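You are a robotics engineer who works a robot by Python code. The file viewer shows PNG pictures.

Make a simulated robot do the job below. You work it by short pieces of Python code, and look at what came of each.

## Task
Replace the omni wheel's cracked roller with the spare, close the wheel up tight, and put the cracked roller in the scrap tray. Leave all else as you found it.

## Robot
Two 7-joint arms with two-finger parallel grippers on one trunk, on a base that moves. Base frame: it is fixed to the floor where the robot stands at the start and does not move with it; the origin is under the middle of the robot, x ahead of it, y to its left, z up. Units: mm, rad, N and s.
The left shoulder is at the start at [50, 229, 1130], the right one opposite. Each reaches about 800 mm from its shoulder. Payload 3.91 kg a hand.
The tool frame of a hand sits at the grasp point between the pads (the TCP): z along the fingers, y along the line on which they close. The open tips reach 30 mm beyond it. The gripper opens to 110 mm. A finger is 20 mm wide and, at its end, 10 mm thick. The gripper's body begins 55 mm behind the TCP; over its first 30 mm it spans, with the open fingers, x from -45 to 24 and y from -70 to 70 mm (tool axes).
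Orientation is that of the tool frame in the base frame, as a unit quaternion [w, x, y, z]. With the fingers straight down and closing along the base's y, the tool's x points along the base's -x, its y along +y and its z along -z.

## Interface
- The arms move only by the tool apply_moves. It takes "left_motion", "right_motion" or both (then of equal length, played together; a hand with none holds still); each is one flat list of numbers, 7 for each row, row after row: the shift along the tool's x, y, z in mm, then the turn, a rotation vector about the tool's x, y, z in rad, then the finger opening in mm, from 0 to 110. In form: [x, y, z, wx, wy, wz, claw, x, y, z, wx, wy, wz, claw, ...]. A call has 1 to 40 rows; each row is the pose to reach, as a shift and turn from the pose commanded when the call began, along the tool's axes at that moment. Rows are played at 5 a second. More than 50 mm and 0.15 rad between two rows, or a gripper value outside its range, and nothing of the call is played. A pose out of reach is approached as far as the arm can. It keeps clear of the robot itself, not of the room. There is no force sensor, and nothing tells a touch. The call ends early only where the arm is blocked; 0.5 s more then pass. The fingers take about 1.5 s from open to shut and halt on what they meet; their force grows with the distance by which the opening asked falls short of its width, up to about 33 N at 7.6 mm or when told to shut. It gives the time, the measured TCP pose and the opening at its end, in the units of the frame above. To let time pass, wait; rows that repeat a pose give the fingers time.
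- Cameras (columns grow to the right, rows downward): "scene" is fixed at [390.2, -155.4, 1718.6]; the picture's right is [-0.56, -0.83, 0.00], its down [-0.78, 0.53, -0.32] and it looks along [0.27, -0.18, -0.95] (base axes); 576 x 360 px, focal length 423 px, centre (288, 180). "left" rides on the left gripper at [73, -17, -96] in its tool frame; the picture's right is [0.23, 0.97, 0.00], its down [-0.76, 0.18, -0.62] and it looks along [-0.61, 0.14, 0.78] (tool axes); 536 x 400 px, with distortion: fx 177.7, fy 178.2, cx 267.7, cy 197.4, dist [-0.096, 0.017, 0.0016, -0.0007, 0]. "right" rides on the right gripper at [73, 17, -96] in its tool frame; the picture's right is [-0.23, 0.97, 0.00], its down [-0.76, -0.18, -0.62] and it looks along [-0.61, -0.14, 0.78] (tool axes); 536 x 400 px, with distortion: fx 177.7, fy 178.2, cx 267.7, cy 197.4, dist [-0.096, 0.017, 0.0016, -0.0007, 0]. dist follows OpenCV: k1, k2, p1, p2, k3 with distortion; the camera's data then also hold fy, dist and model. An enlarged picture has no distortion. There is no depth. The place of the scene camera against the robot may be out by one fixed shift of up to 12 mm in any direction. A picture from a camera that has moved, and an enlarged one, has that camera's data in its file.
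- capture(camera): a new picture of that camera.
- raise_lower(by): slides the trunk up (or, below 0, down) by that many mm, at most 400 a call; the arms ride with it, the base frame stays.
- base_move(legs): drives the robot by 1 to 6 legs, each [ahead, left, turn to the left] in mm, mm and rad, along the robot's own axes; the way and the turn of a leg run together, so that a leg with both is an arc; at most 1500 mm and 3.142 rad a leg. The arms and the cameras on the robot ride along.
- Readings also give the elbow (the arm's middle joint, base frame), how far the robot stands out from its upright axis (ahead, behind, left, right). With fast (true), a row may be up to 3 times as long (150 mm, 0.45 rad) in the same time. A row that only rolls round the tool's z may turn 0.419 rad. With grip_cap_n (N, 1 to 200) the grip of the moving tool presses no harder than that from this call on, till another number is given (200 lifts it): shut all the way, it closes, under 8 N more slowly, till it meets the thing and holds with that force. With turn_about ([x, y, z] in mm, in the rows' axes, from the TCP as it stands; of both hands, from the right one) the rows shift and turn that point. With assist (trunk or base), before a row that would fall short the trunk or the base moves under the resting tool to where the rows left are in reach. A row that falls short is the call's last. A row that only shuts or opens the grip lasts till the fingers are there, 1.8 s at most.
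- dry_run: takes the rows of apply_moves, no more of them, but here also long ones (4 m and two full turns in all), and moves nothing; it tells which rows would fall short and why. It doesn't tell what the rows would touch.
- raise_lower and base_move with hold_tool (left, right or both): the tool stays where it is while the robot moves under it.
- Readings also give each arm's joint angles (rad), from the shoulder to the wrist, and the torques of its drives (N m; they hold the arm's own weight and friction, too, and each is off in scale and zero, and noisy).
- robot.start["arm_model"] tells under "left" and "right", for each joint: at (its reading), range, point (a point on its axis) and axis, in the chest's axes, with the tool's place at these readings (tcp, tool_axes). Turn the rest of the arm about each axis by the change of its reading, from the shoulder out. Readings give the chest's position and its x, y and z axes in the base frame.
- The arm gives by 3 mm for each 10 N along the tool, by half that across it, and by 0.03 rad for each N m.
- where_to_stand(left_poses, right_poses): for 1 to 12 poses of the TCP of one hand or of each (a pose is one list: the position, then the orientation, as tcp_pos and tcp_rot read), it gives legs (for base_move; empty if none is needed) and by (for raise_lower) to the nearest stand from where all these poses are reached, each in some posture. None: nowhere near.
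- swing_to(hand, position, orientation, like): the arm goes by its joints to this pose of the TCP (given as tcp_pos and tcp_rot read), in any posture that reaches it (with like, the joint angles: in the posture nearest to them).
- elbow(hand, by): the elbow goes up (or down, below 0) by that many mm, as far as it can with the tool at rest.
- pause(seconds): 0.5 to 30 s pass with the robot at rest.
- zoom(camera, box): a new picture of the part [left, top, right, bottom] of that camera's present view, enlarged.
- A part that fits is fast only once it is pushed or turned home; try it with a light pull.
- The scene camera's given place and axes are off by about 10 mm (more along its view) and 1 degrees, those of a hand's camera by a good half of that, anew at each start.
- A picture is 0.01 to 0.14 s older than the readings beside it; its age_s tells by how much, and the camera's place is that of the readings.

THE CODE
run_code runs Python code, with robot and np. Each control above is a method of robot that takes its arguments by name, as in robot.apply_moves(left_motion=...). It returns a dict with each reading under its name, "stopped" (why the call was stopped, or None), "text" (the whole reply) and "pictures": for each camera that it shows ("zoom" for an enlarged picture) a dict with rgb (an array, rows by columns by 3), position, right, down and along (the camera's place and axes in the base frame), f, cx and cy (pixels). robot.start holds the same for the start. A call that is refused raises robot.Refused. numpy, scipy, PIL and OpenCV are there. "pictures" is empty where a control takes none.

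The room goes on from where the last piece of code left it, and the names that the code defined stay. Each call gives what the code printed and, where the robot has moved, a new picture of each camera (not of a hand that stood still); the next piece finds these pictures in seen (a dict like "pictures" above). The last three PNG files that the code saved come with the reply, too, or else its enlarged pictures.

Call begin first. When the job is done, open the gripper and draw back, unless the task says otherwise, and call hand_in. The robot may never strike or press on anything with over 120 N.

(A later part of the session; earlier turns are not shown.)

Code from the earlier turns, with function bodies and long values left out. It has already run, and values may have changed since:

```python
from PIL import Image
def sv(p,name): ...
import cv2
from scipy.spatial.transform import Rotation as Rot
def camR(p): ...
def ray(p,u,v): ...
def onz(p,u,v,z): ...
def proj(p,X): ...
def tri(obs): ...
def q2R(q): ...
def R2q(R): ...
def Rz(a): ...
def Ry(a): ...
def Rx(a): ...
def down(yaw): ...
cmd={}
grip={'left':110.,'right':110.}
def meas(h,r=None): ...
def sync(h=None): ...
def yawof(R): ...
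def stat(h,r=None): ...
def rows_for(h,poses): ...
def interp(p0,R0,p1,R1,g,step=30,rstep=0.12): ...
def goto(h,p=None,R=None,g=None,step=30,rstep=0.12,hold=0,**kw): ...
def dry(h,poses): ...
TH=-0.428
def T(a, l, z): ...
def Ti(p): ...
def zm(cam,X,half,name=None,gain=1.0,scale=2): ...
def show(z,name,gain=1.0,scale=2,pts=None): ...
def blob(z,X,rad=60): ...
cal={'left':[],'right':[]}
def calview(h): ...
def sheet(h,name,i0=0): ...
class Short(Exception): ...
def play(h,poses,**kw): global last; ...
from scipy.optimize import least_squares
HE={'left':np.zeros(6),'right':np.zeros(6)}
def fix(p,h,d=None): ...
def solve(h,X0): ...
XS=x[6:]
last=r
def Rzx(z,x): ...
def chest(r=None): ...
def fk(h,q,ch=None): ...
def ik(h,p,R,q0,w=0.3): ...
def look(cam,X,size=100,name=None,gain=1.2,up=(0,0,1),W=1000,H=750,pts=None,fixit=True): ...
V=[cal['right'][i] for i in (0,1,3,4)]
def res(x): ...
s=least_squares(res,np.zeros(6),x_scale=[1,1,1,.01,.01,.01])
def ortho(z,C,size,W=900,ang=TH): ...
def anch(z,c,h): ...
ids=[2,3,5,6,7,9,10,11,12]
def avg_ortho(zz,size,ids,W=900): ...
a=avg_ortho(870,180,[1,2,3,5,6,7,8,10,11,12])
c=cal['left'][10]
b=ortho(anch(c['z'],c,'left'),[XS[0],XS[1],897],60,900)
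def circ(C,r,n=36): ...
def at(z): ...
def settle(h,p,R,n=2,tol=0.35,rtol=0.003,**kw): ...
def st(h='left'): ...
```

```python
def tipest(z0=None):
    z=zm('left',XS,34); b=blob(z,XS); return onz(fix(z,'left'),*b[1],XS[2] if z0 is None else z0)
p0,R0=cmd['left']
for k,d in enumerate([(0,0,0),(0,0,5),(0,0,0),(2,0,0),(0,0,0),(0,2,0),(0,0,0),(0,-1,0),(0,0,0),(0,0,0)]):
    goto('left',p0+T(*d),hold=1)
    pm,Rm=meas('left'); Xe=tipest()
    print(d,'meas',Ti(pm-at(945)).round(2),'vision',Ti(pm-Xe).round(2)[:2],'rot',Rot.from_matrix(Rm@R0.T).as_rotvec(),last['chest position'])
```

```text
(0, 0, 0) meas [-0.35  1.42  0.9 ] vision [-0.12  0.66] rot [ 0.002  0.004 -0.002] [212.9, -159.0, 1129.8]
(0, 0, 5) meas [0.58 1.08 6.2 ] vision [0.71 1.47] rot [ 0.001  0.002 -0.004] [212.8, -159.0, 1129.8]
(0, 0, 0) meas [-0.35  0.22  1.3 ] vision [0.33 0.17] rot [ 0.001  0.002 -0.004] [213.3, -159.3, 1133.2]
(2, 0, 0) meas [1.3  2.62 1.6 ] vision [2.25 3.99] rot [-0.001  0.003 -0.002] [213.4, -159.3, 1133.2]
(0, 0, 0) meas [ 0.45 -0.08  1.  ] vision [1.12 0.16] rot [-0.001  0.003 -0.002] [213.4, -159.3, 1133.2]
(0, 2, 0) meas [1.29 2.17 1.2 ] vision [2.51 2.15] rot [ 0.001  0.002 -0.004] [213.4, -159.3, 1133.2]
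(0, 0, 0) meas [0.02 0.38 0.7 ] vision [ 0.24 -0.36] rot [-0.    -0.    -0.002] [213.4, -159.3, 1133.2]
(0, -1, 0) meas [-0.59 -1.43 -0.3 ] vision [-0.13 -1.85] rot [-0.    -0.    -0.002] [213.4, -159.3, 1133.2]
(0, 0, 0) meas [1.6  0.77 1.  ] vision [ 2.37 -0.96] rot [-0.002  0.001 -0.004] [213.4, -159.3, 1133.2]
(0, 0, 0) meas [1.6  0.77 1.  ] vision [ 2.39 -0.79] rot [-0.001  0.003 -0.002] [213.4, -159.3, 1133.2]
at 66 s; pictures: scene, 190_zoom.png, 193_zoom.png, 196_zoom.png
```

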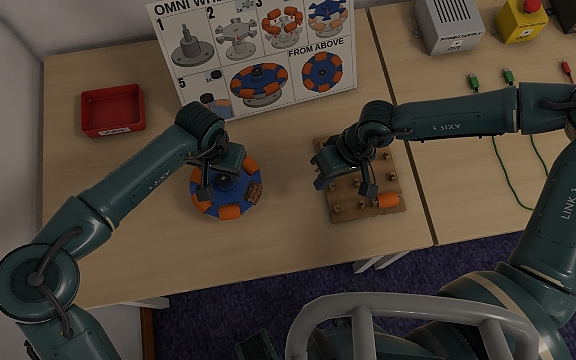

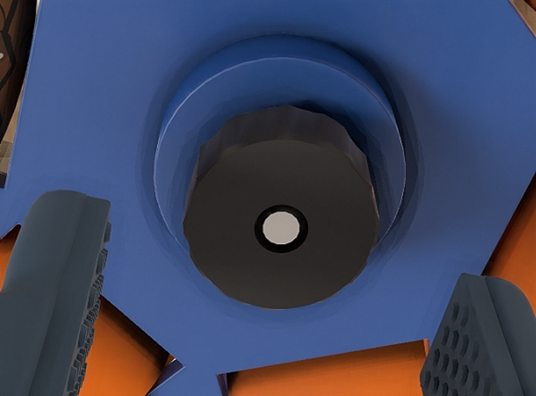

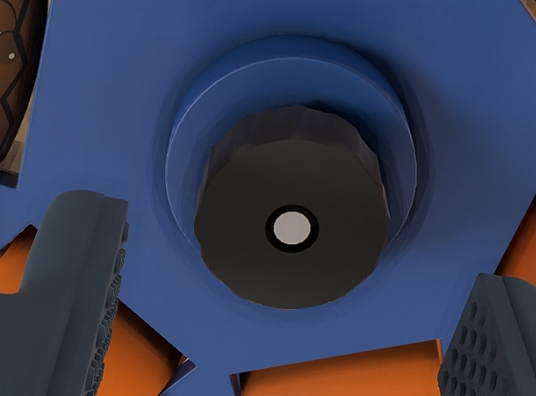

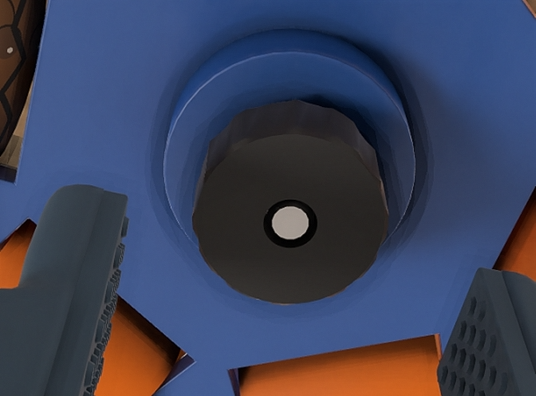

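```python
def rep(tag):
    pm,Rm=meas('left'); Xe=tipest()
    print(tag,'t',last['time_s'],'cmd',Ti(cmd['left'][0]-p0).round(2),'meas',Ti(pm-at(945)).round(2),'vision',Ti(pm-Xe).round(2)[:2],'j',last['left_joint angles'][:4])
last=robot.pause(seconds=2); rep('pause')
for k in range(3):
    goto('left',p0+T(0,0,15)); goto('left',p0,step=3,hold=0); rep('down slow')
    last=robot.pause(seconds=1); rep('  pause')
for k in range(4):
    goto('left',cmd['left'][0]+T(0,0.4,0),hold=3); rep('tiny l')
for k in range(4):
    goto('left',cmd['left'][0]+T(0,0,-0.5),hold=3); rep('tiny z')
```

```text
pause t 68.2 cmd [0. 0. 0.] meas [1.6  0.77 1.  ] vision [ 2.34 -0.84] j [1.873, 0.215, -2.005, 1.4]
down slow t 70.3 cmd [0. 0. 0.] meas [-0.43  0.4   0.  ] vision [ 0.41 -1.18] j [1.869, 0.218, -1.998, 1.403]
  pause t 71.3 cmd [0. 0. 0.] meas [-0.34  0.44  0.1 ] vision [ 0.43 -1.05] j [1.869, 0.218, -1.998, 1.403]
down slow t 73.2 cmd [0. 0. 0.] meas [-0.27  1.24  1.  ] vision [ 0.51 -0.32] j [1.864, 0.22, -1.993, 1.401]
  pause t 74.2 cmd [0. 0. 0.] meas [-0.23  1.15  1.1 ] vision [ 0.5 -0.4] j [1.866, 0.22, -1.993, 1.401]
down slow t 76.2 cmd [0. 0. 0.] meas [1.03 0.08 0.9 ] vision [ 1.78 -1.46] j [1.876, 0.213, -2.007, 1.401]
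  pause t 77.2 cmd [0. 0. 0.] meas [1.03 0.08 1.1 ] vision [ 1.73 -1.48] j [1.876, 0.213, -2.007, 1.401]
tiny l t 78.0 cmd [-0.   0.4  0. ] meas [-0.    1.14  1.  ] vision [0.84 0.82] j [1.876, 0.216, -2.007, 1.401]
tiny l t 78.9 cmd [-0.   0.8  0. ] meas [-0.05  1.01  0.9 ] vision [0.83 0.73] j [1.876, 0.216, -2.007, 1.401]
tiny l t 79.8 cmd [-0.   1.2  0. ] meas [-0.2   1.82  1.  ] vision [-0.02  2.37] j [1.874, 0.218, -2.009, 1.401]
tiny l t 80.7 cmd [-0.   1.6  0. ] meas [-0.2   1.82  1.  ] vision [-0.01  2.38] j [1.874, 0.218, -2.009, 1.401]
tiny z t 81.6 cmd [-0.   1.6 -0.5] meas [ 1.03  2.49 -0.2 ] vision [1.77 2.29] j [1.873, 0.22, -2.009, 1.401]
tiny z t 82.5 cmd [-0.   1.6 -1. ] meas [ 1.03  2.49 -0.2 ] vision [1.79 2.28] j [1.873, 0.22, -2.009, 1.401]
tiny z t 83.4 cmd [-0.   1.6 -1.5] meas [ 0.87  1.87 -0.7 ] vision [1.53 1.64] j [1.873, 0.218, -2.009, 1.401]
tiny z t 84.3 cmd [-0.   1.6 -2. ] meas [ 1.06  1.96 -0.5 ] vision [1.74 1.71] j [1.873, 0.218, -2.009, 1.401]
at 84 s; pictures: scene, 239_zoom.png, 242_zoom.png, 245_zoom.png
```

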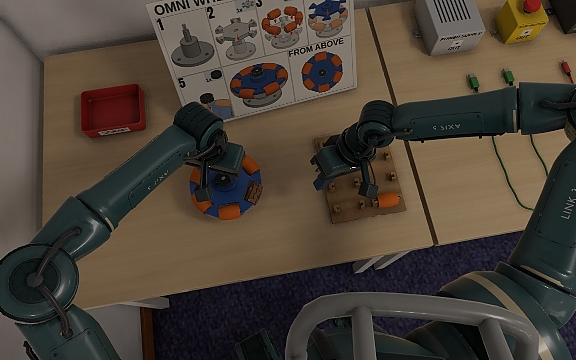

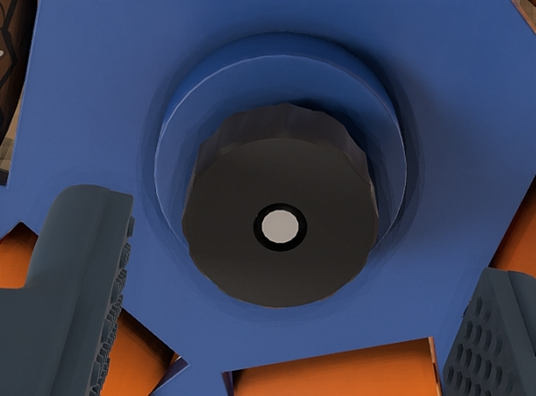

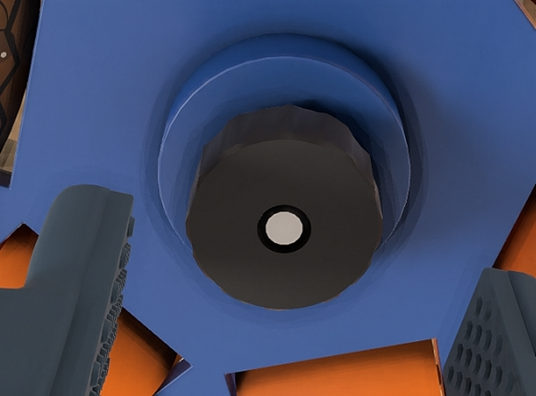

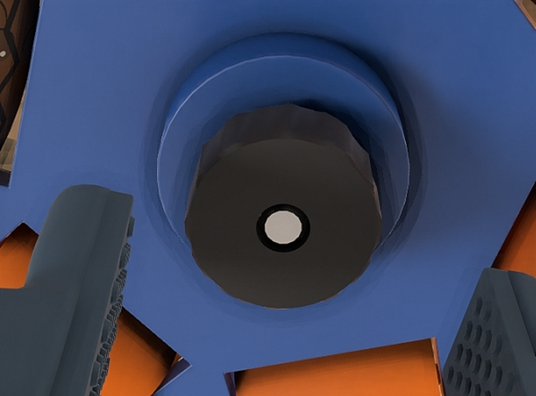

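```python
goto('left',p0+T(-0.9,0.4,-0.6)); cmd['left']=(at(945),down(TH-0.4))
goto('left',at(915),step=6,hold=1); st(); print(Ti(meas('left')[0]-tipest()))
vo=look('right',at(890),80,'a',1.5); vl=look('left',at(897),80,'b',1.5)
```

```text
t 86.3 rel axis [ -2.17   0.59 915.8 ] yaw-TH -0.402 tilt [-0.004  0.002] err [-1.73  1.44  0.8 ] w 49.4 j7 -2.744 tq [13.76, 0.22, 6.76, -2.18, 0.02, 0.04, 0.0] elb [ 520.  305. 1202.]
[-2.552  0.595 18.804]
at 86 s; pictures: scene, left, a.png, b.png
```

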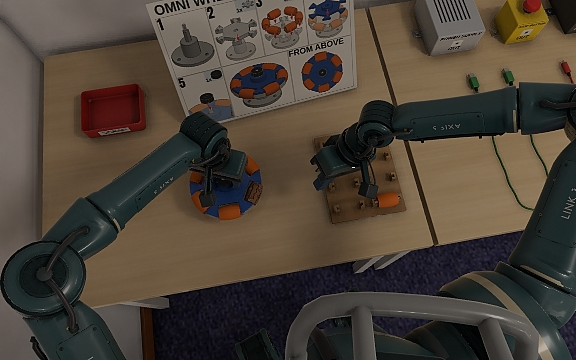

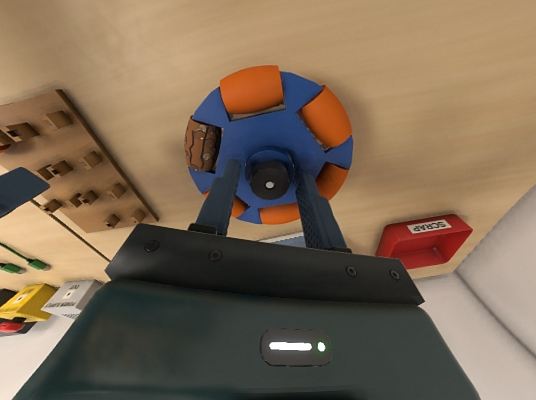

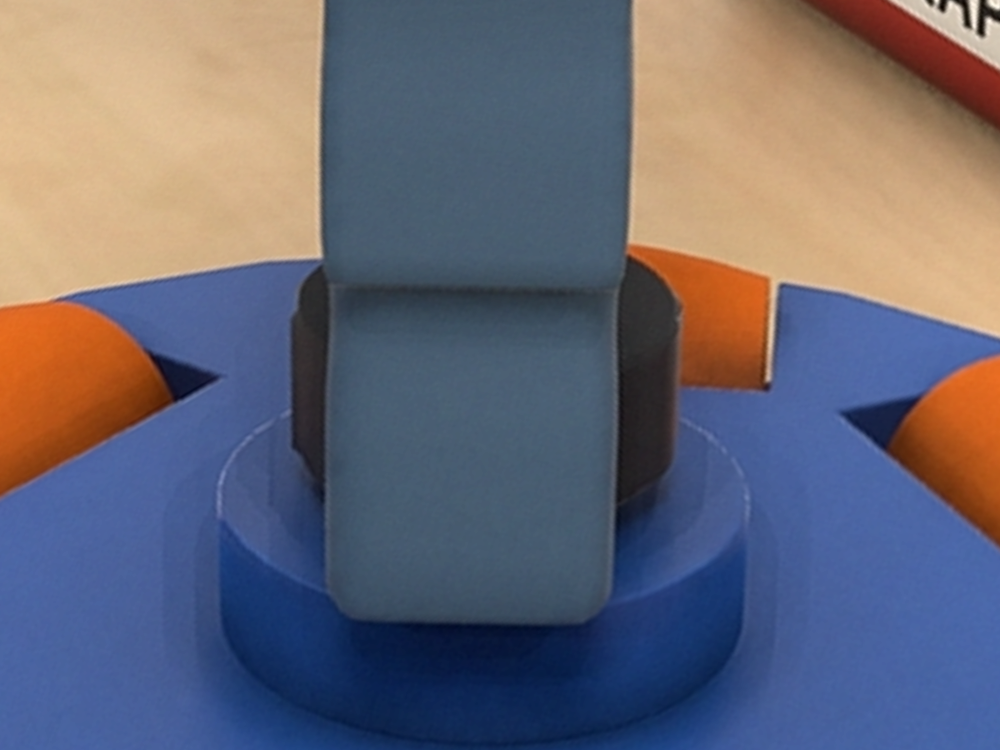

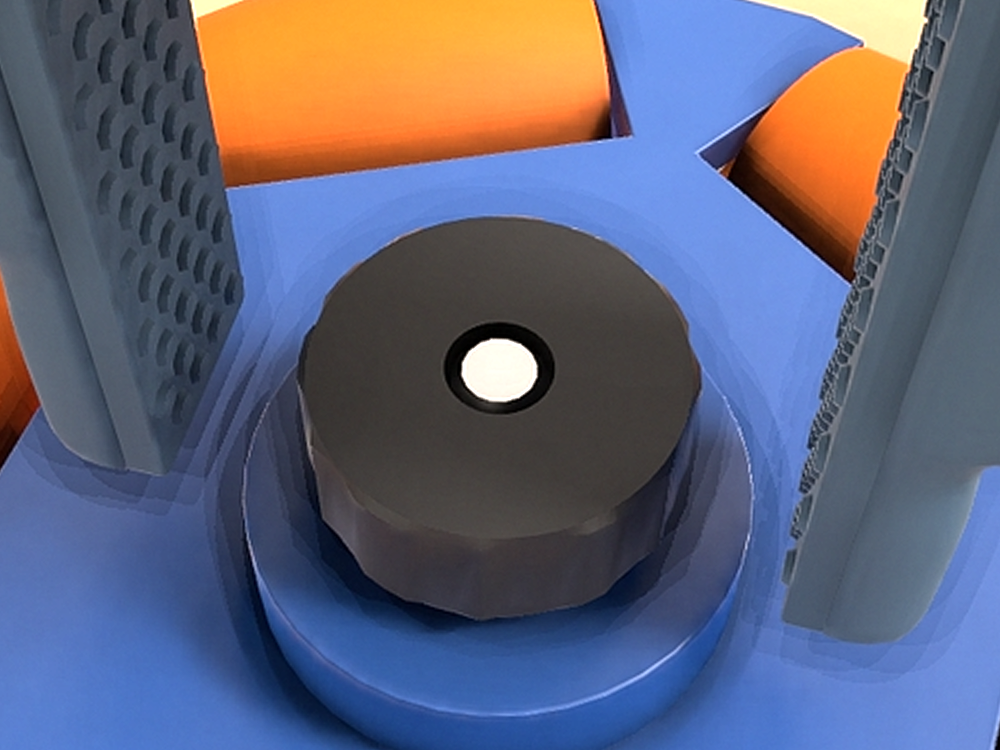

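```python
def servo(fn,tol=0.6,n=5,gain=0.7,h='left'):
    for i in range(n+1):
        e=fn(); 
        if np.linalg.norm(e)<tol or i==n: break
        goto(h,cmd[h][0]-gain*e,hold=1)
    print('servo',i,Ti(e).round(2)); return e
def axerr():
    e=meas('left')[0]-tipest(); e[2]=0; return e
pm,Rm=meas('left'); print(proj(vo,[pm+Rm@[0,s*32,30] for s in (1,-1)]),proj(vo,at(880)),proj(vo,at(897)))
servo(axerr); st()
cmd['left']=(at(cmd['left'][0][2]),cmd['left'][1])
goto('left',g=0,hold=2,grip_cap_n=200); st(); print(Ti(axerr()))
def roll(dyaw,dz=0,h='left',rs=0.3,hold=0,**kw):
    p0,R0=cmd[h]; n=int(np.ceil(abs(dyaw)/rs))
    # rows are rotation vectors from the start pose: keep each call under pi
    m=int(np.ceil(abs(dyaw)/3.0))
    ps=[(p0+[0,0,dz*i/n],Rz(dyaw*i/n)@R0,grip[h]) for i in range(1,n+1)]
    out=[]
    for i in range(1,n+1): out+=list(R0.T@np.array([0,0,dz*i/n]))+list(R0.T@np.array([0,0,dyaw*i/n]))+[grip[h]]
    out+=out[-7:]*hold
    global last
    r=robot.apply_moves(**{h+'_motion':[float(x) for x in out]},**kw); last=r; cmd[h]=ps[-1][:2]
    bad=[k for k in r if 'out of reach' in k]
    if r['stopped'] or bad: print(r['text']); sync(h); raise Short(str(r['stopped'])+str(bad))
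    return r
v0=look('left',at(897),80,'a',1.5)
roll(0.15,rs=0.05); st()
roll(0.35,rs=0.1); st()
v1=look('left',at(897),80,'b',1.5)
```

```text
[[474.324 263.892]
 [466.087 617.707]] [[500.    486.348]] [[500.    295.132]]
servo 4 [0.01 0.2  0.  ]
t 88.3 rel axis [ -0.45  -0.05 915.5 ] yaw-TH -0.402 tilt [0. 0.] err [-0.67  0.95  0.5 ] w 49.4 j7 -2.744 tq [14.5, 0.54, 6.63, -1.94, 0.02, 0.05, 0.03] elb [ 523.  304. 1199.]
t 89.5 rel axis [ -1.17   1.05 915.6 ] yaw-TH -0.402 tilt [0. 0.] err [-0.63  1.44  0.6 ] w 30.7 j7 -2.745 tq [14.0, -0.73, 7.4, -1.48, 0.57, -0.14, -0.01] elb [ 520.  309. 1200.]
[-0.591  1.089  0.   ]
t 90.4 rel axis [ -1.26   1.01 915.6 ] yaw-TH -0.255 tilt [-0.004 -0.   ] err [-0.73  1.44  0.6 ] w 30.7 j7 -2.602 tq [13.53, -0.45, 6.06, -1.69, 0.37, -0.09, 0.06] elb [ 518.  305. 1204.]
t 91.5 rel axis [ -1.22   0.92 915.6 ] yaw-TH 0.101 tilt [-0.001 -0.002] err [-0.73  1.34  0.6 ] w 30.7 j7 -2.26 tq [13.54, -0.16, 5.6, -1.81, 0.16, -0.05, 0.03] elb [ 520.  301. 1212.]
at 92 s; pictures: scene, left, a.png, b.png
```

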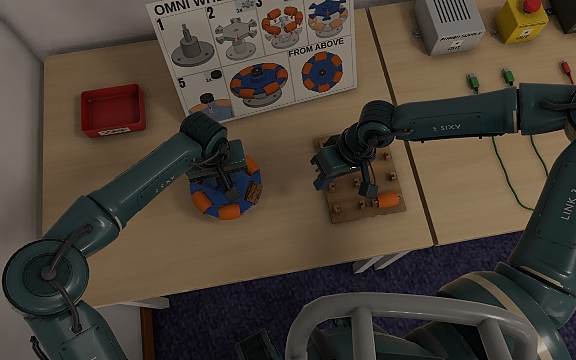

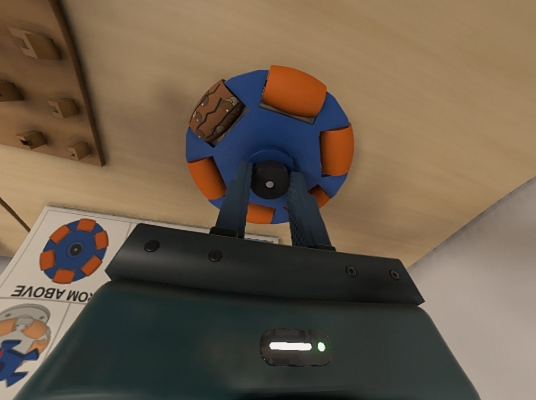

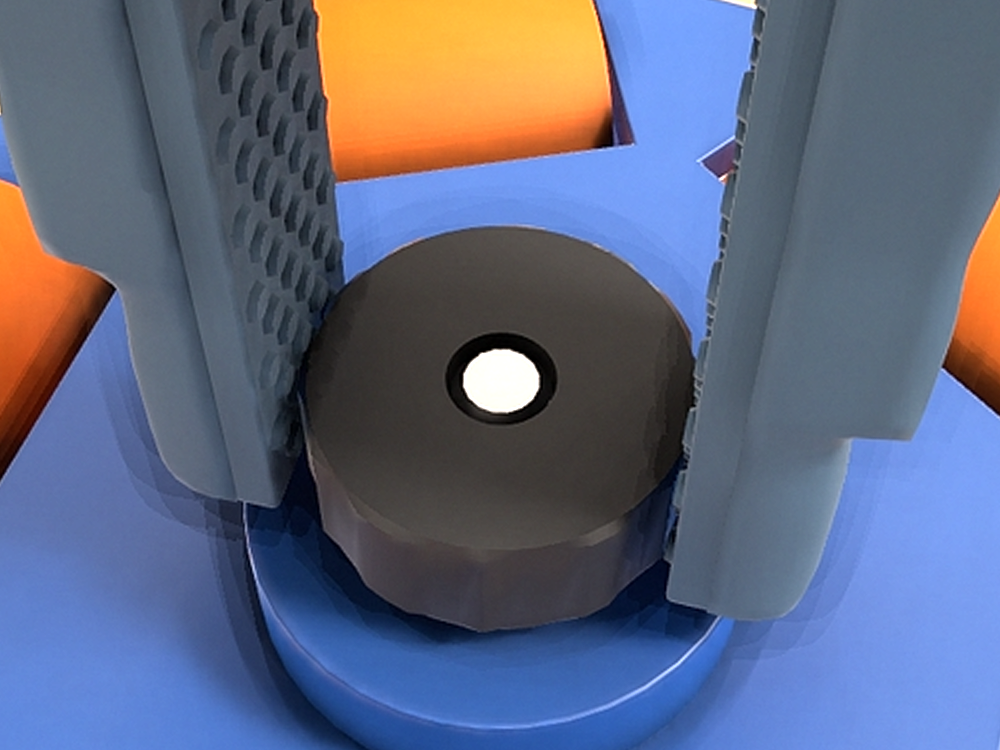

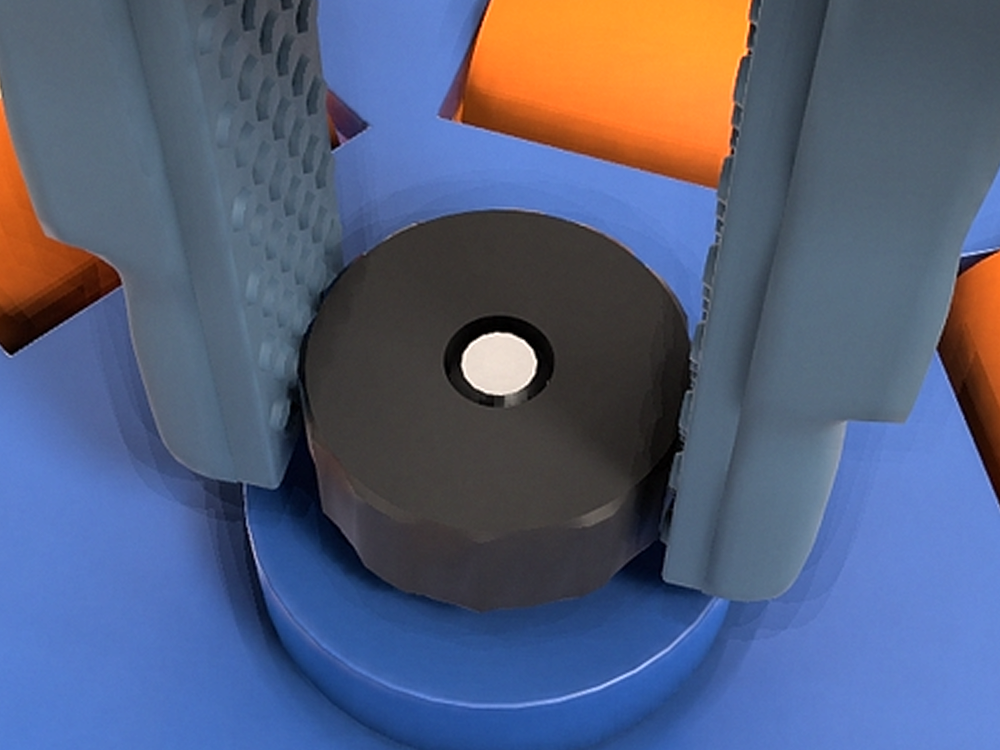

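```python
turned=0.5
roll(1.07,0.3,rs=0.25); turned+=1.07; st()
va=look('right',at(890),70,'a',2.0,pts=circ(at(897.5),15))
roll(3.14,0.7,rs=0.25); turned+=3.14; st()
vb=look('right',at(890),70,'b',2.0,pts=circ(at(897.5),15))
v1=look('left',at(897),80,'c',1.5)
```

```text
t 93.0 rel axis [ -1.09   0.65 915.8 ] yaw-TH 1.178 tilt [0. 0.] err [-0.73  1.04  0.5 ] w 30.7 j7 -1.222 tq [13.06, -0.13, 5.3, -2.24, 0.33, 0.03, 0.04] elb [ 518.  287. 1228.]
t 96.0 rel axis [ -0.93   1.49 917.  ] yaw-TH -1.964 tilt [-0.     0.003] err [-0.23  1.74  1.  ] w 30.7 j7 1.906 tq [12.82, -0.57, 5.52, -2.24, 0.52, -0.1, 0.03] elb [ 519.  280. 1237.]
at 96 s; pictures: scene, left, a.png, b.png, c.png
```

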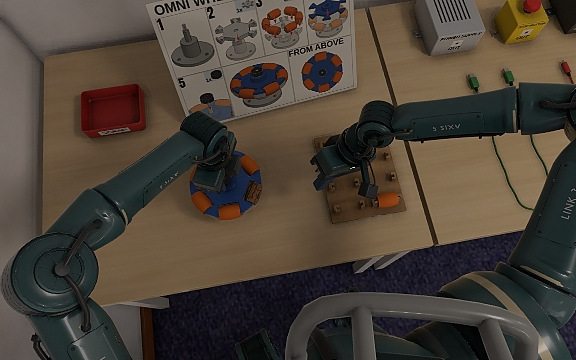

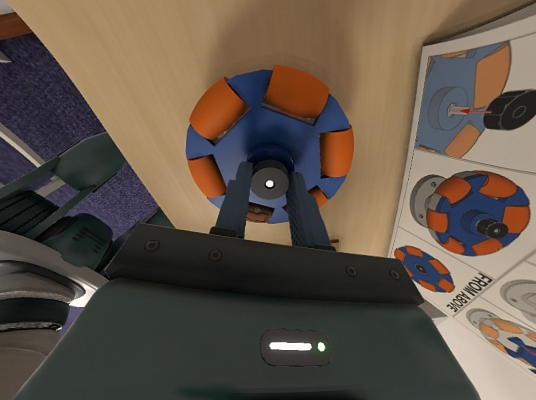

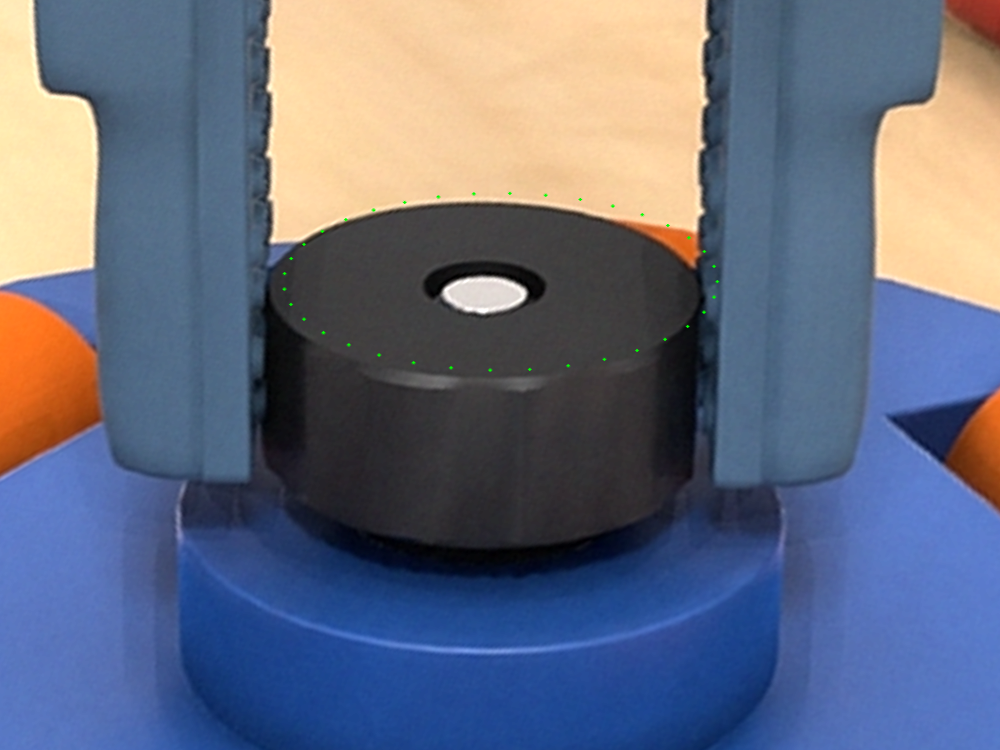

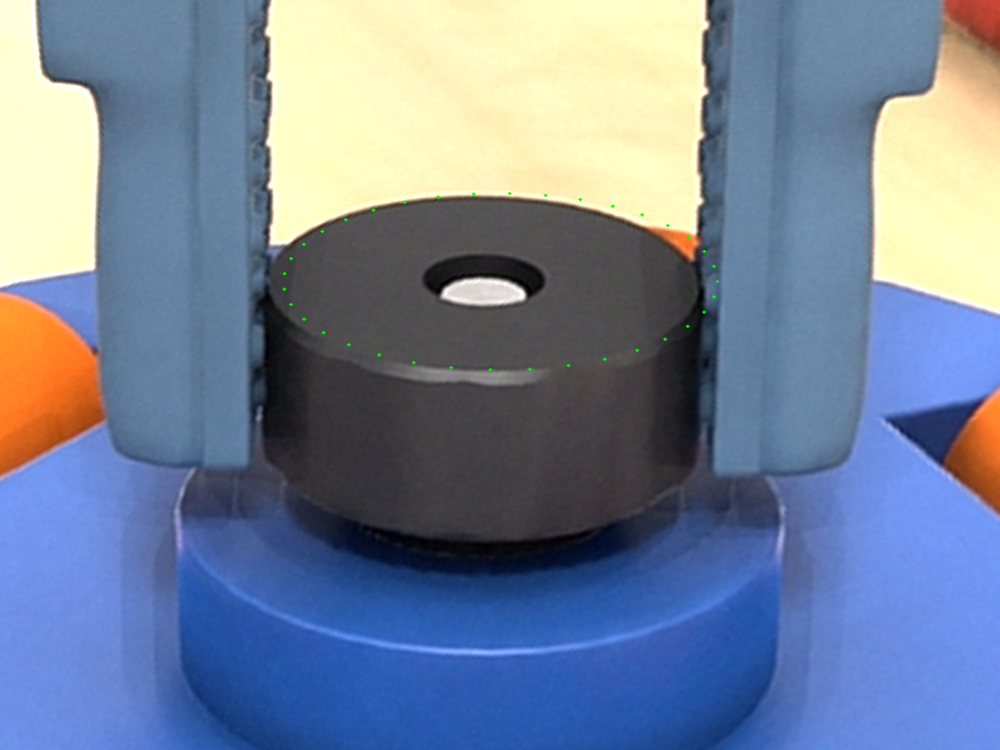

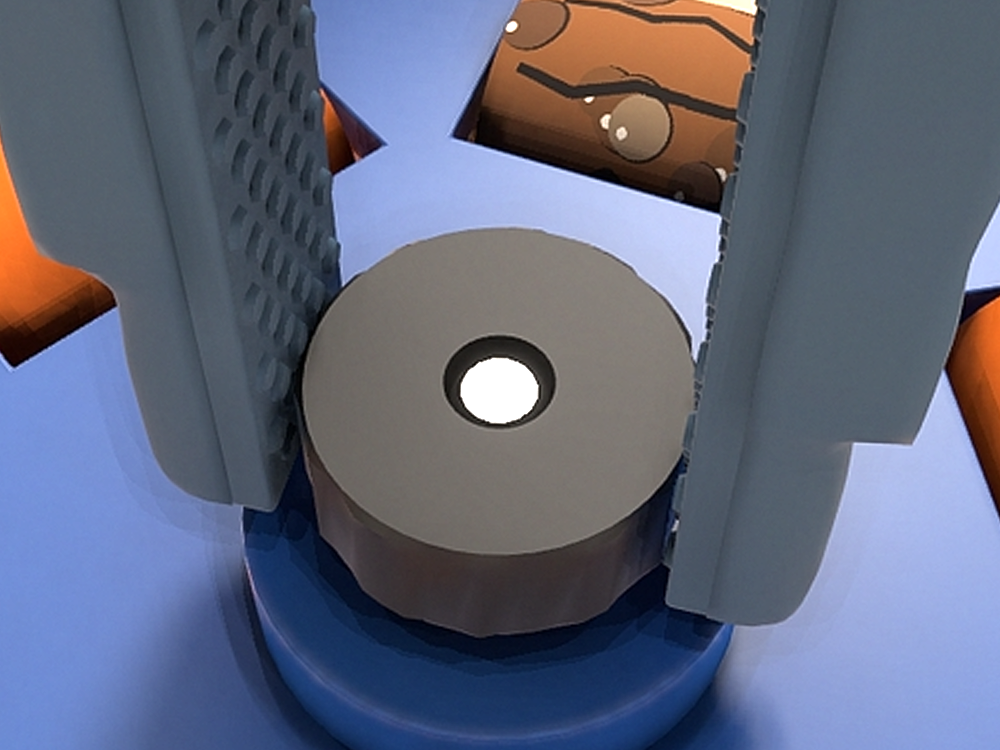

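```python
AX=XS+T(-1.1,1.0,0)
def ax(z): return np.array([AX[0],AX[1],z])
goto('left',cmd['left'][0]+T(-0.6,0.8,0)); cmd['left']=(ax(cmd['left'][0][2]),cmd['left'][1])
def st(h='left'):
    p,R=meas(h); print('t %.1f'%last['time_s'],'rel axis',Ti(p-[AX[0],AX[1],0]).round(2),'yaw-TH %.3f'%((yawof(R)-TH)),'tilt',Ti(R[:,2])[:2],'err',Ti(p-cmd[h][0]).round(2),'w',last[h+'_gripper_width'],'j7',last[h+'_joint angles'][6],'tq',last[h+'_joint torques'],'elb',Ti(last[h+'_elbow']).round())
PITCH=1.25; Z0=915.0
def zn(): return Z0+PITCH*turned/(2*np.pi)
roll(0.85,zn()+0.17-cmd['left'][0][2]); turned+=0.85; st()
def pulltest(d=3):
    z0=meas('left')[0][2]; p=cmd['left'][0].copy()
    goto('left',p+[0,0,d],step=1.5,hold=1); dz=meas('left')[0][2]-z0
    print('pull',d,'rose',round(dz,2),last['left_joint torques'][:4]); return dz,p
dz,p=pulltest(); goto('left',p)
def stroke():
    global turned
    goto('left',g=42,hold=1)
    a=last['left_joint angles'][6]+2.8
    roll(-a,zn()-cmd['left'][0][2],rs=0.4)
    e=meas('left')[0]-ax(0); e[2]=0
    print(' open offset',Ti(e).round(2)[:2],end=' ')
    goto('left',g=0,hold=1)
    roll(5.6,PITCH*5.6/(2*np.pi),rs=0.3); turned+=5.6
    print('turns %.2f'%(turned/2/np.pi),end=' '); st()
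stroke()
dz,p=pulltest(); vb=look('right',at(890),70,'a',2.0,pts=circ(at(897.5),15))
if dz<2: goto('left',p)
```

```text
t 97.3 rel axis [ -0.09   0.59 917.1 ] yaw-TH -1.117 tilt [ 0.001 -0.003] err [-0.09  0.59  0.99] w 30.7 j7 2.723 tq [12.81, 0.81, 4.02, -1.82, 0.34, 0.42, 0.04] elb [ 517.  274. 1246.]
pull 3 rose 0.0 [14.59, 0.97, 5.64, -2.37]
 open offset [-0.99  0.62] turns 1.78 t 107.4 rel axis [ -0.21   2.29 917.7 ] yaw-TH -1.038 tilt [-0.001  0.003] err [-0.21  2.29  0.48] w 30.2 j7 2.806 tq [13.62, 1.03, 5.76, -3.22, 0.0, 0.13, -0.01] elb [ 517.  276. 1242.]
pull 3 rose 0.0 [16.45, 1.45, 7.19, -4.44]
at 109 s; pictures: scene, left, a.png
```

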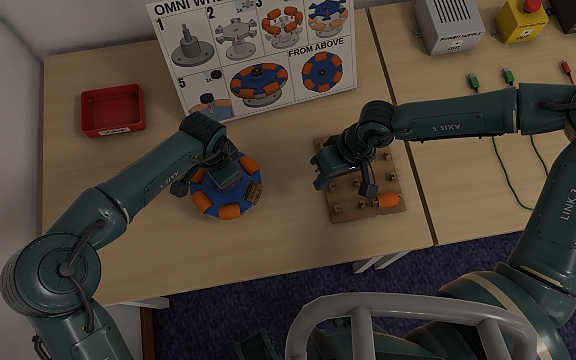

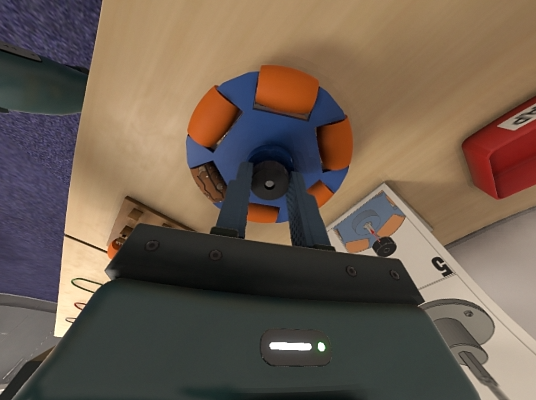

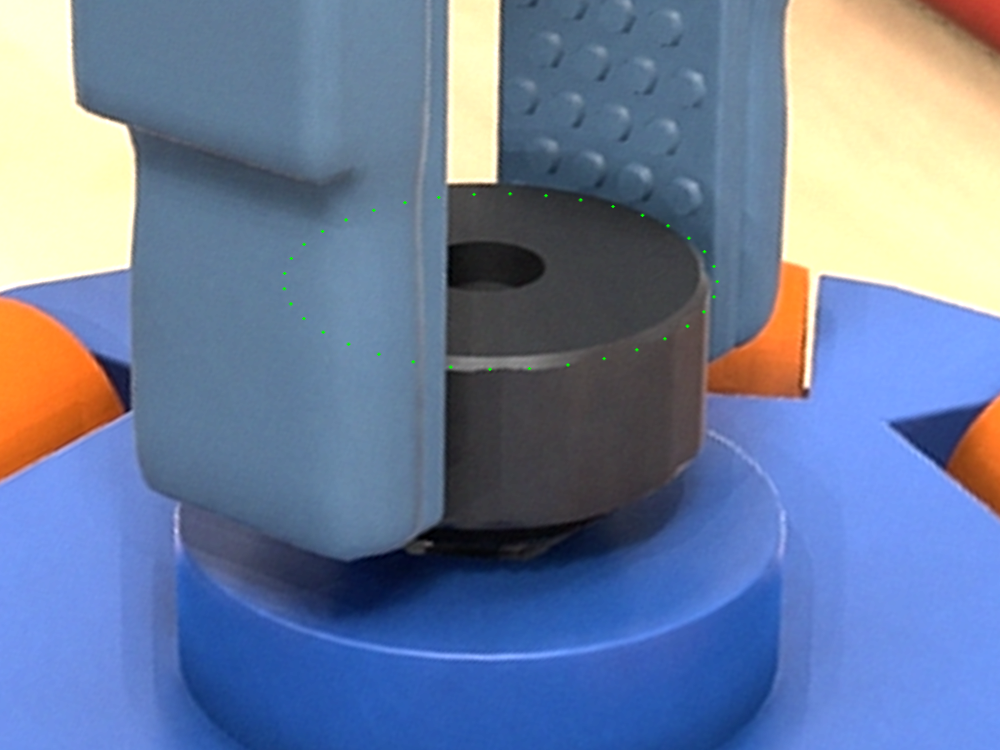

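```python
free=False
for k in range(4):
    stroke()
    dz,p=pulltest()
    if dz>1.5: free=True; break
    goto('left',p)
print(free,turned/2/np.pi)
vb=look('right',at(890),70,'a',2.0,pts=circ(at(897.5),15))
```

```text
open offset [-0.48 -0.25] turns 2.67 t 119.1 rel axis [ -0.35   0.91 919.2 ] yaw-TH -1.048 tilt [-0.001 -0.002] err [-0.35  0.91  0.87] w 30.6 j7 2.843 tq [14.74, 1.12, 4.92, -3.19, -0.35, 0.31, 0.04] elb [ 522.  288. 1231.]
pull 3 rose 0.0 [16.52, 2.21, 6.41, -3.68]
 open offset [-0.04  0.72] turns 3.56 t 129.5 rel axis [  0.46   1.06 919.3 ] yaw-TH -1.088 tilt [0.004 0.001] err [ 0.46  1.06 -0.15] w 30.5 j7 2.81 tq [14.17, 0.2, 5.68, -2.81, -0.01, 0.17, -0.03] elb [ 519.  290. 1231.]
pull 3 rose 0.0 [17.31, 1.31, 7.68, -3.34]
 open offset [0.51 1.19] turns 4.45 t 140.1 rel axis [  0.18   0.71 921.8 ] yaw-TH -1.095 tilt [-0.003 -0.001] err [0.18 0.71 1.24] w 30.3 j7 2.806 tq [14.07, 0.49, 6.19, -2.53, -0.16, 0.09, -0.03] elb [ 518.  294. 1230.]
pull 3 rose 2.9 [14.37, 0.58, 6.44, -2.65]
True 4.449972208849394
at 141 s; pictures: scene, left, a.png
```

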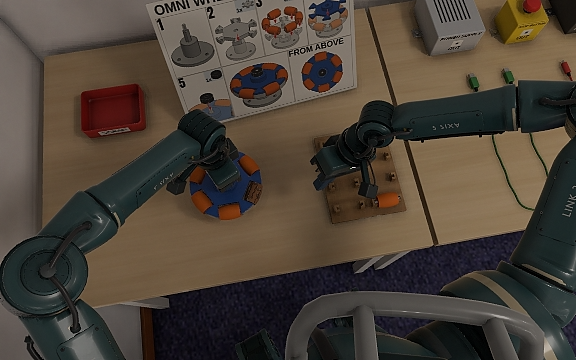

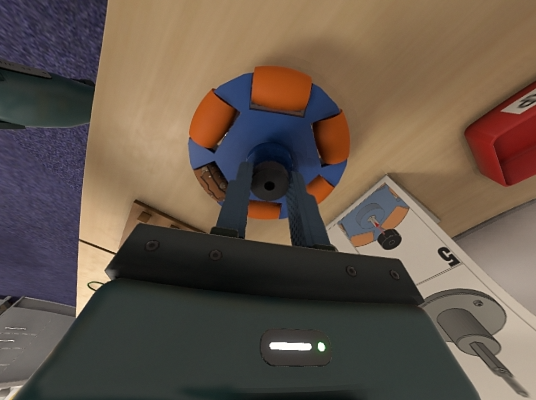

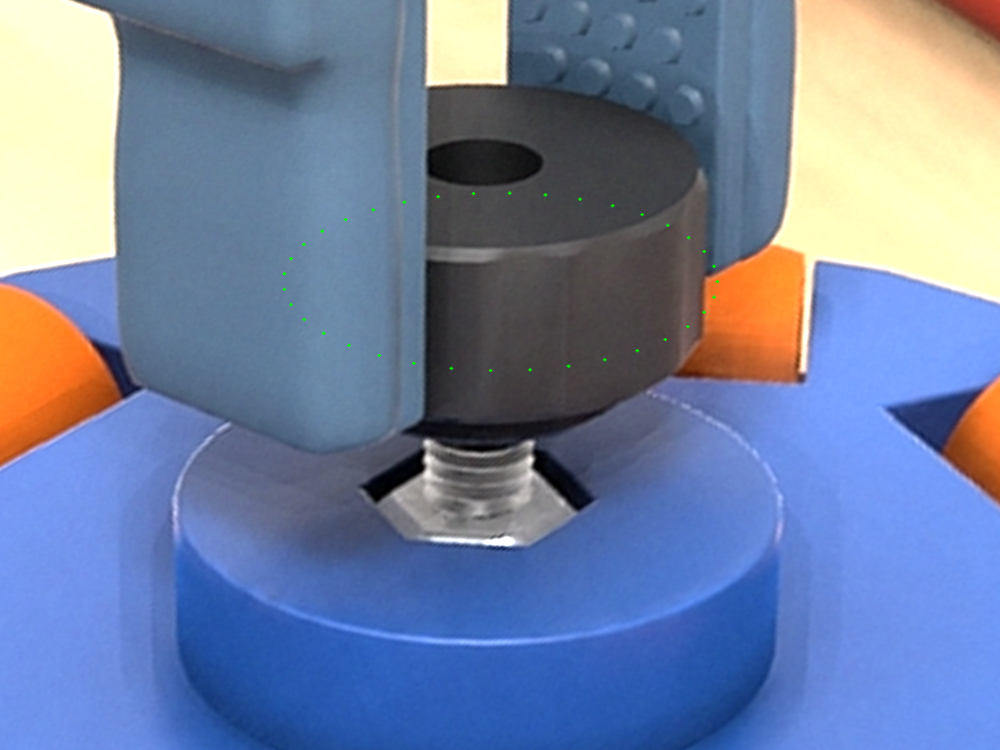

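```python
goto('left',ax(945),step=4); st()
vb=look('right',at(897),70,'a',2.0)
goto('left',ax(965))
roll(-5.2,rs=0.35); st()
vn0=look('left',meas('left')[0]-[0,0,18],80,'b',1.5)
ids=[1,2,3,5,6,7,8,9,10,11,12,13,14]
out=[]
for zz in range(800,826,2):
    E=[]
    for i in ids:
        c=cal['left'][i]; im=ortho(anch(c['big'],c,'left'),[XS[0],XS[1],zz],400,600).astype(np.float32)
        ok=((im[...,0]>im[...,2]*1.25)&(im[...,1]>im[...,0]*0.7)&(im.sum(2)>150)).astype(np.uint8); ok=cv2.erode(ok,np.ones((21,21),np.uint8))
        g=np.log(im.sum(2)+10); g=cv2.GaussianBlur(g,(0,0),1.0)-cv2.GaussianBlur(g,(0,0),4); E.append((g*ok,ok))
    G=np.array([e[0] for e in E]); s=G.sum(0)**2-(G**2).sum(0); N=np.array([e[1] for e in E]).sum(0).astype(float)
    out.append((zz,round(float(s.sum()/(N*(N-1)).sum()*1e6),2)))
print(out)
```

```text
t 142.4 rel axis [  0.72   2.17 945.5 ] yaw-TH -1.100 tilt [-0.001 -0.002] err [0.72 2.17 0.5 ] w 30.3 j7 2.794 tq [14.37, 0.78, 6.59, -2.7, 0.16, 0.12, -0.03] elb [ 516.  299. 1239.]
t 146.3 rel axis [ -1.1    1.12 965.5 ] yaw-TH -0.013 tilt [-0.004 -0.001] err [-1.1   1.12  0.5 ] w 30.3 j7 -2.323 tq [14.39, -0.35, 7.34, -1.46, 0.2, 0.13, 0.01] elb [ 517.  324. 1177.]
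[(800, 16.55), (802, 19.08), (804, 20.31), (806, 19.9), (808, 19.75), (810, 18.55), (812, 15.73), (814, 13.11), (816, 9.89), (818, 7.88), (820, 6.25), (822, 5.53), (824, 5.04)]
at 146 s; pictures: scene, left, a.png, b.png
```

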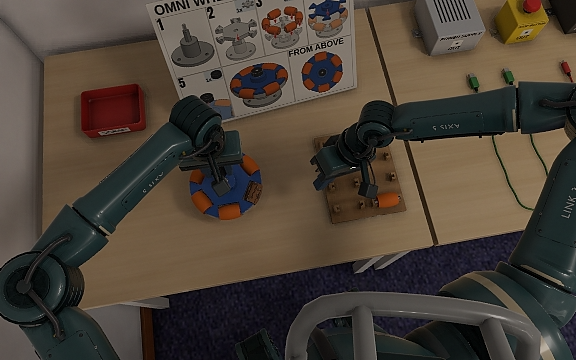

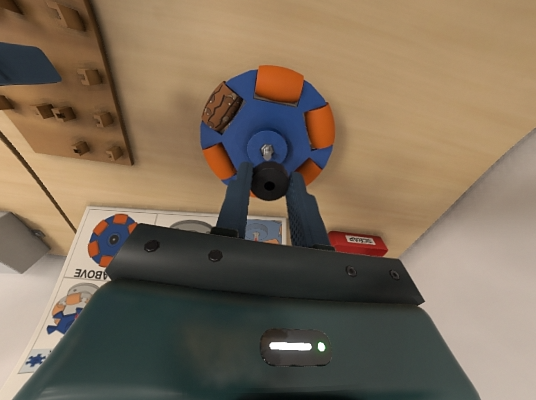

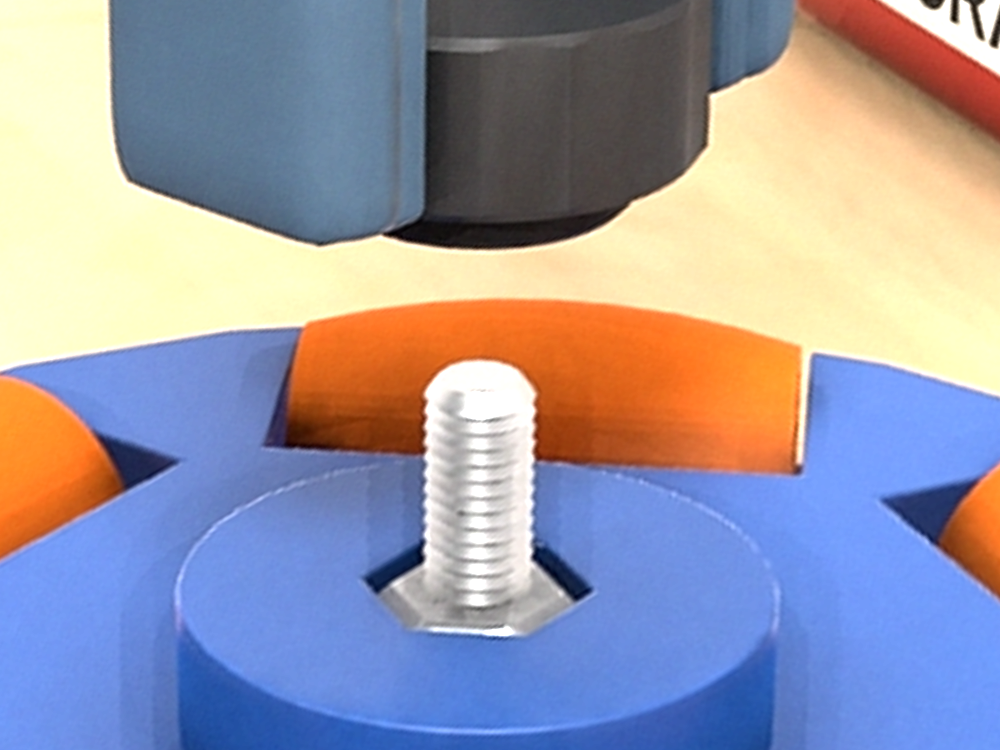

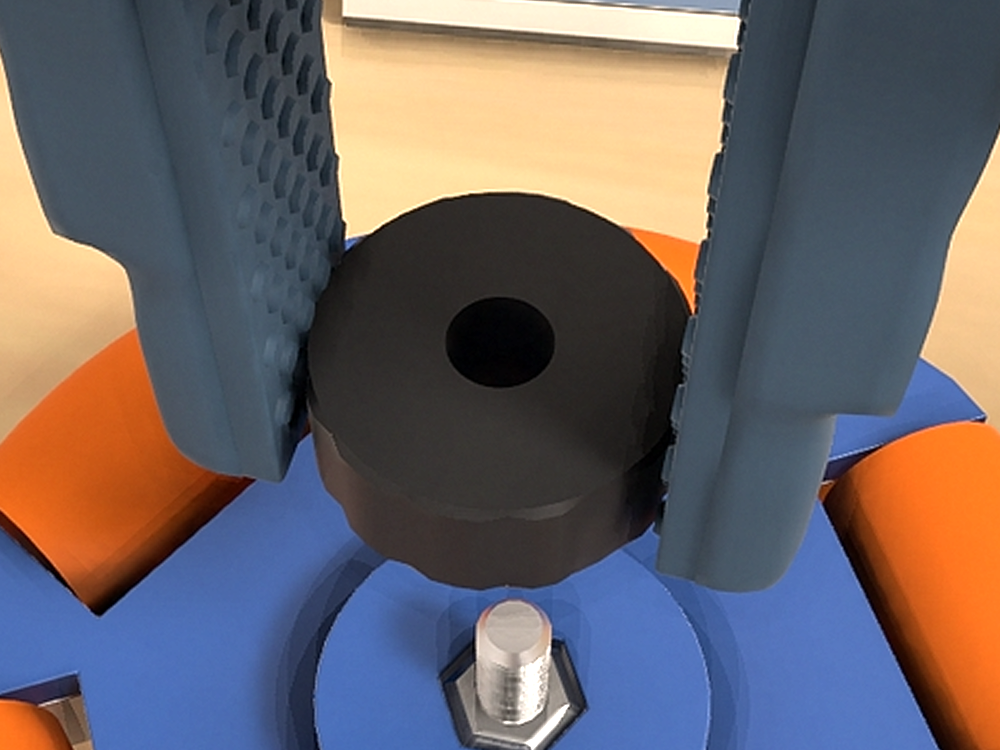

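```python
PN=T(598,130,0)
def pz(P,z): return np.array([P[0],P[1],z],float)
goto('left',pz(PN,965),down(TH)); goto('left',pz(PN,856),step=15); st()
def touch(zmin,step=1.0,thr=1.6,h='left',verbose=True):
    """lower in steps until the measured height lags the commanded one"""
    b=meas(h)[0][2]-cmd[h][0][2]; log=[]
    while cmd[h][0][2]-step>=zmin-1e-6:
        goto(h,cmd[h][0]-[0,0,step],hold=1)
        lag=meas(h)[0][2]-cmd[h][0][2]-b
        log.append((round(cmd[h][0][2],1),meas(h)[0][2],round(lag,1),last[h+'_joint torques'][0]))
        if lag>thr: break
    if verbose: print(*[tuple(float(x) for x in l) for l in log],sep='\n')
    return lag>thr
print(touch(834,1.5)); st()
vn=look('left',meas('left')[0]-[0,0,18],80,'b',1.5); vb=look('right',meas('left')[0]-[0,0,25],90,'a',1.3)
```

```text
t 149.8 rel axis [-134.03   16.87  856.2 ] yaw-TH 0.001 tilt [0.002 0.   ] err [-0.41  1.82  0.2 ] w 30.3 j7 -1.953 tq [11.93, 0.2, 6.94, 0.65, 0.02, 0.07, -0.03] elb [ 473.  388. 1134.]
(854.5, 855.1, 0.4, 11.13)
(853.0, 853.8, 0.6, 11.26)
(851.5, 852.0, 0.3, 11.43)
(850.0, 849.9, -0.3, 11.23)
(848.5, 848.6, -0.1, 11.25)
(847.0, 847.5, 0.3, 11.49)
(845.5, 846.1, 0.4, 11.51)
(844.0, 844.1, -0.1, 11.4)
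(842.5, 841.9, -0.8, 11.29)
(841.0, 841.5, 0.3, 11.44)
(839.5, 839.8, 0.1, 11.65)
(838.0, 837.8, -0.4, 11.29)
(836.5, 837.4, 0.7, 11.51)
(835.0, 835.0, -0.2, 11.64)
False
t 157.2 rel axis [-133.1    16.74  835.  ] yaw-TH 0.001 tilt [0.002 0.   ] err [0.53 1.7  0.  ] w 30.3 j7 -1.951 tq [11.64, -0.62, 6.91, 0.54, 0.19, 0.07, -0.03] elb [ 473.  387. 1120.]
at 157 s; pictures: scene, left, b.png, a.png
```

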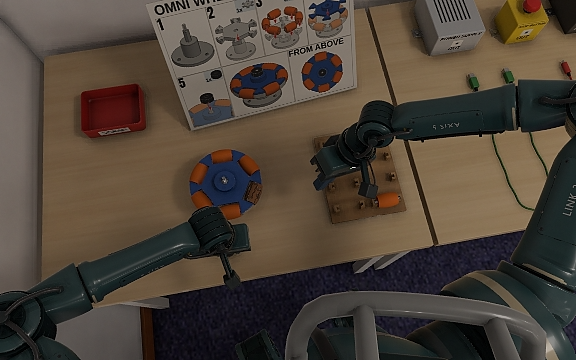

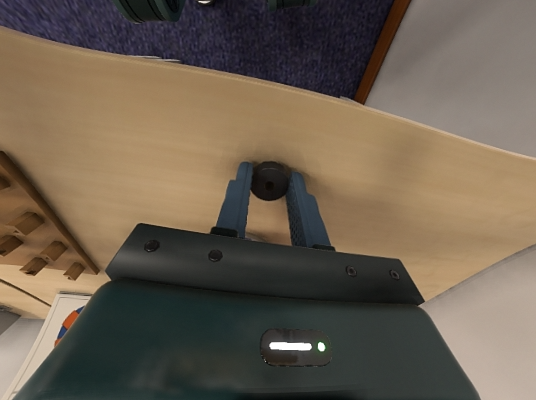

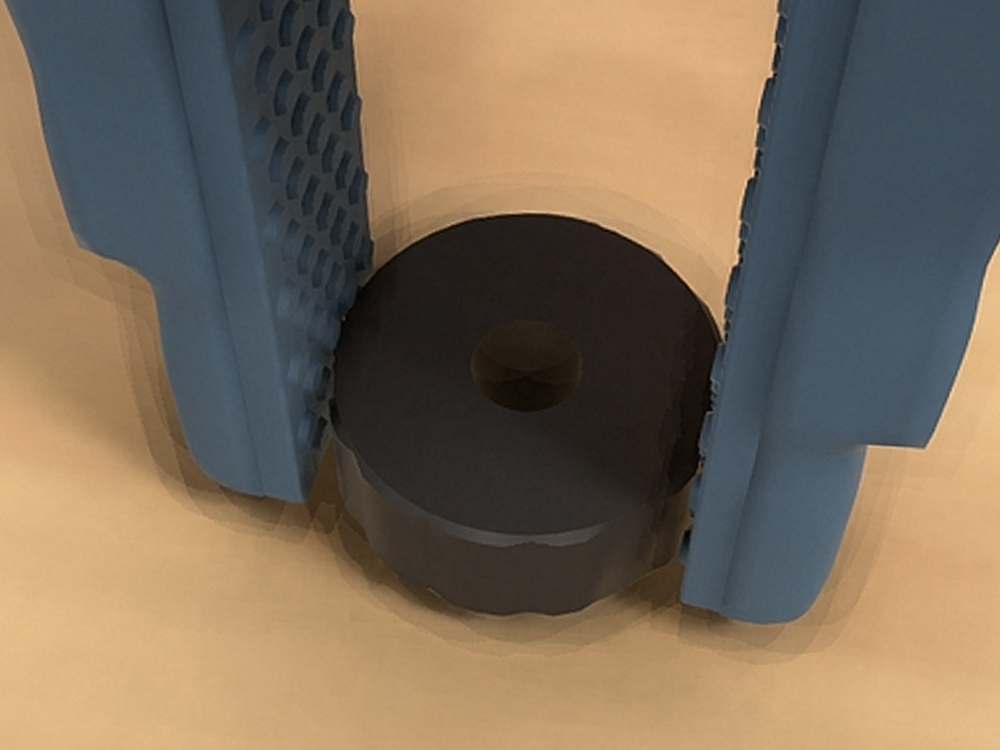

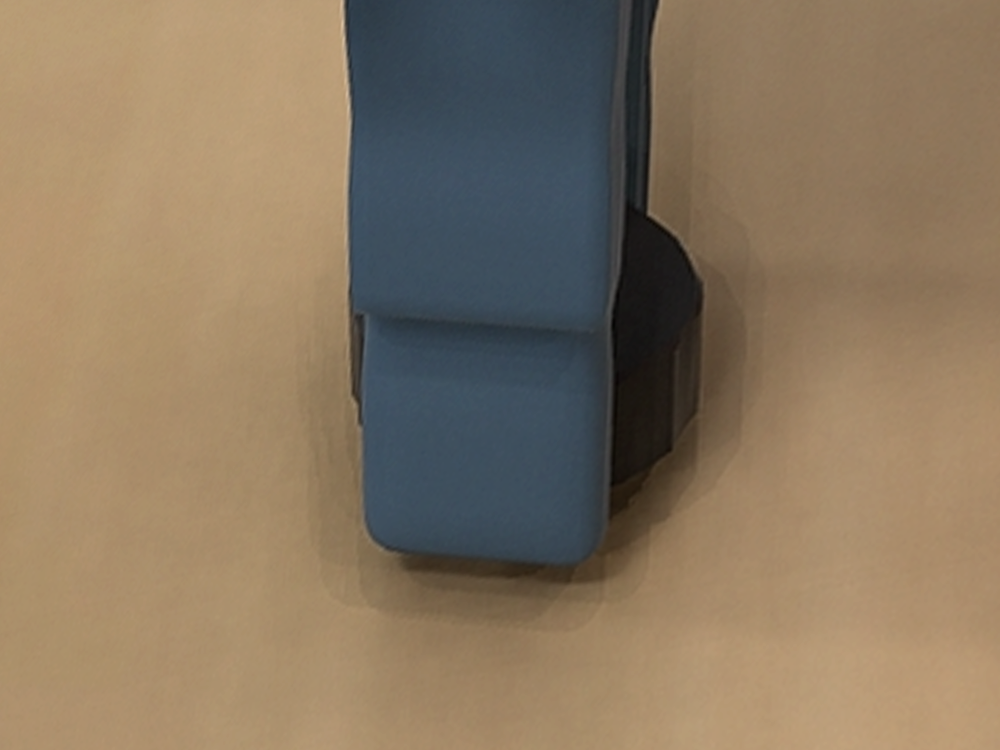

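```python
print(touch(825,1.0,1.5)); st()
vn=look('left',meas('left')[0]-[0,0,18],80,'b',1.5)
```

```text
(834.0, 834.9, 0.9, 10.49)
(833.0, 834.9, 1.9, 10.12)
True
t 158.2 rel axis [-133.1    16.74  834.9 ] yaw-TH 0.001 tilt [0.002 0.   ] err [0.53 1.7  1.9 ] w 30.3 j7 -1.953 tq [10.12, -0.81, 5.98, 0.12, 0.0, -0.05, -0.02] elb [ 473.  387. 1120.]
at 158 s; pictures: scene, b.png
```

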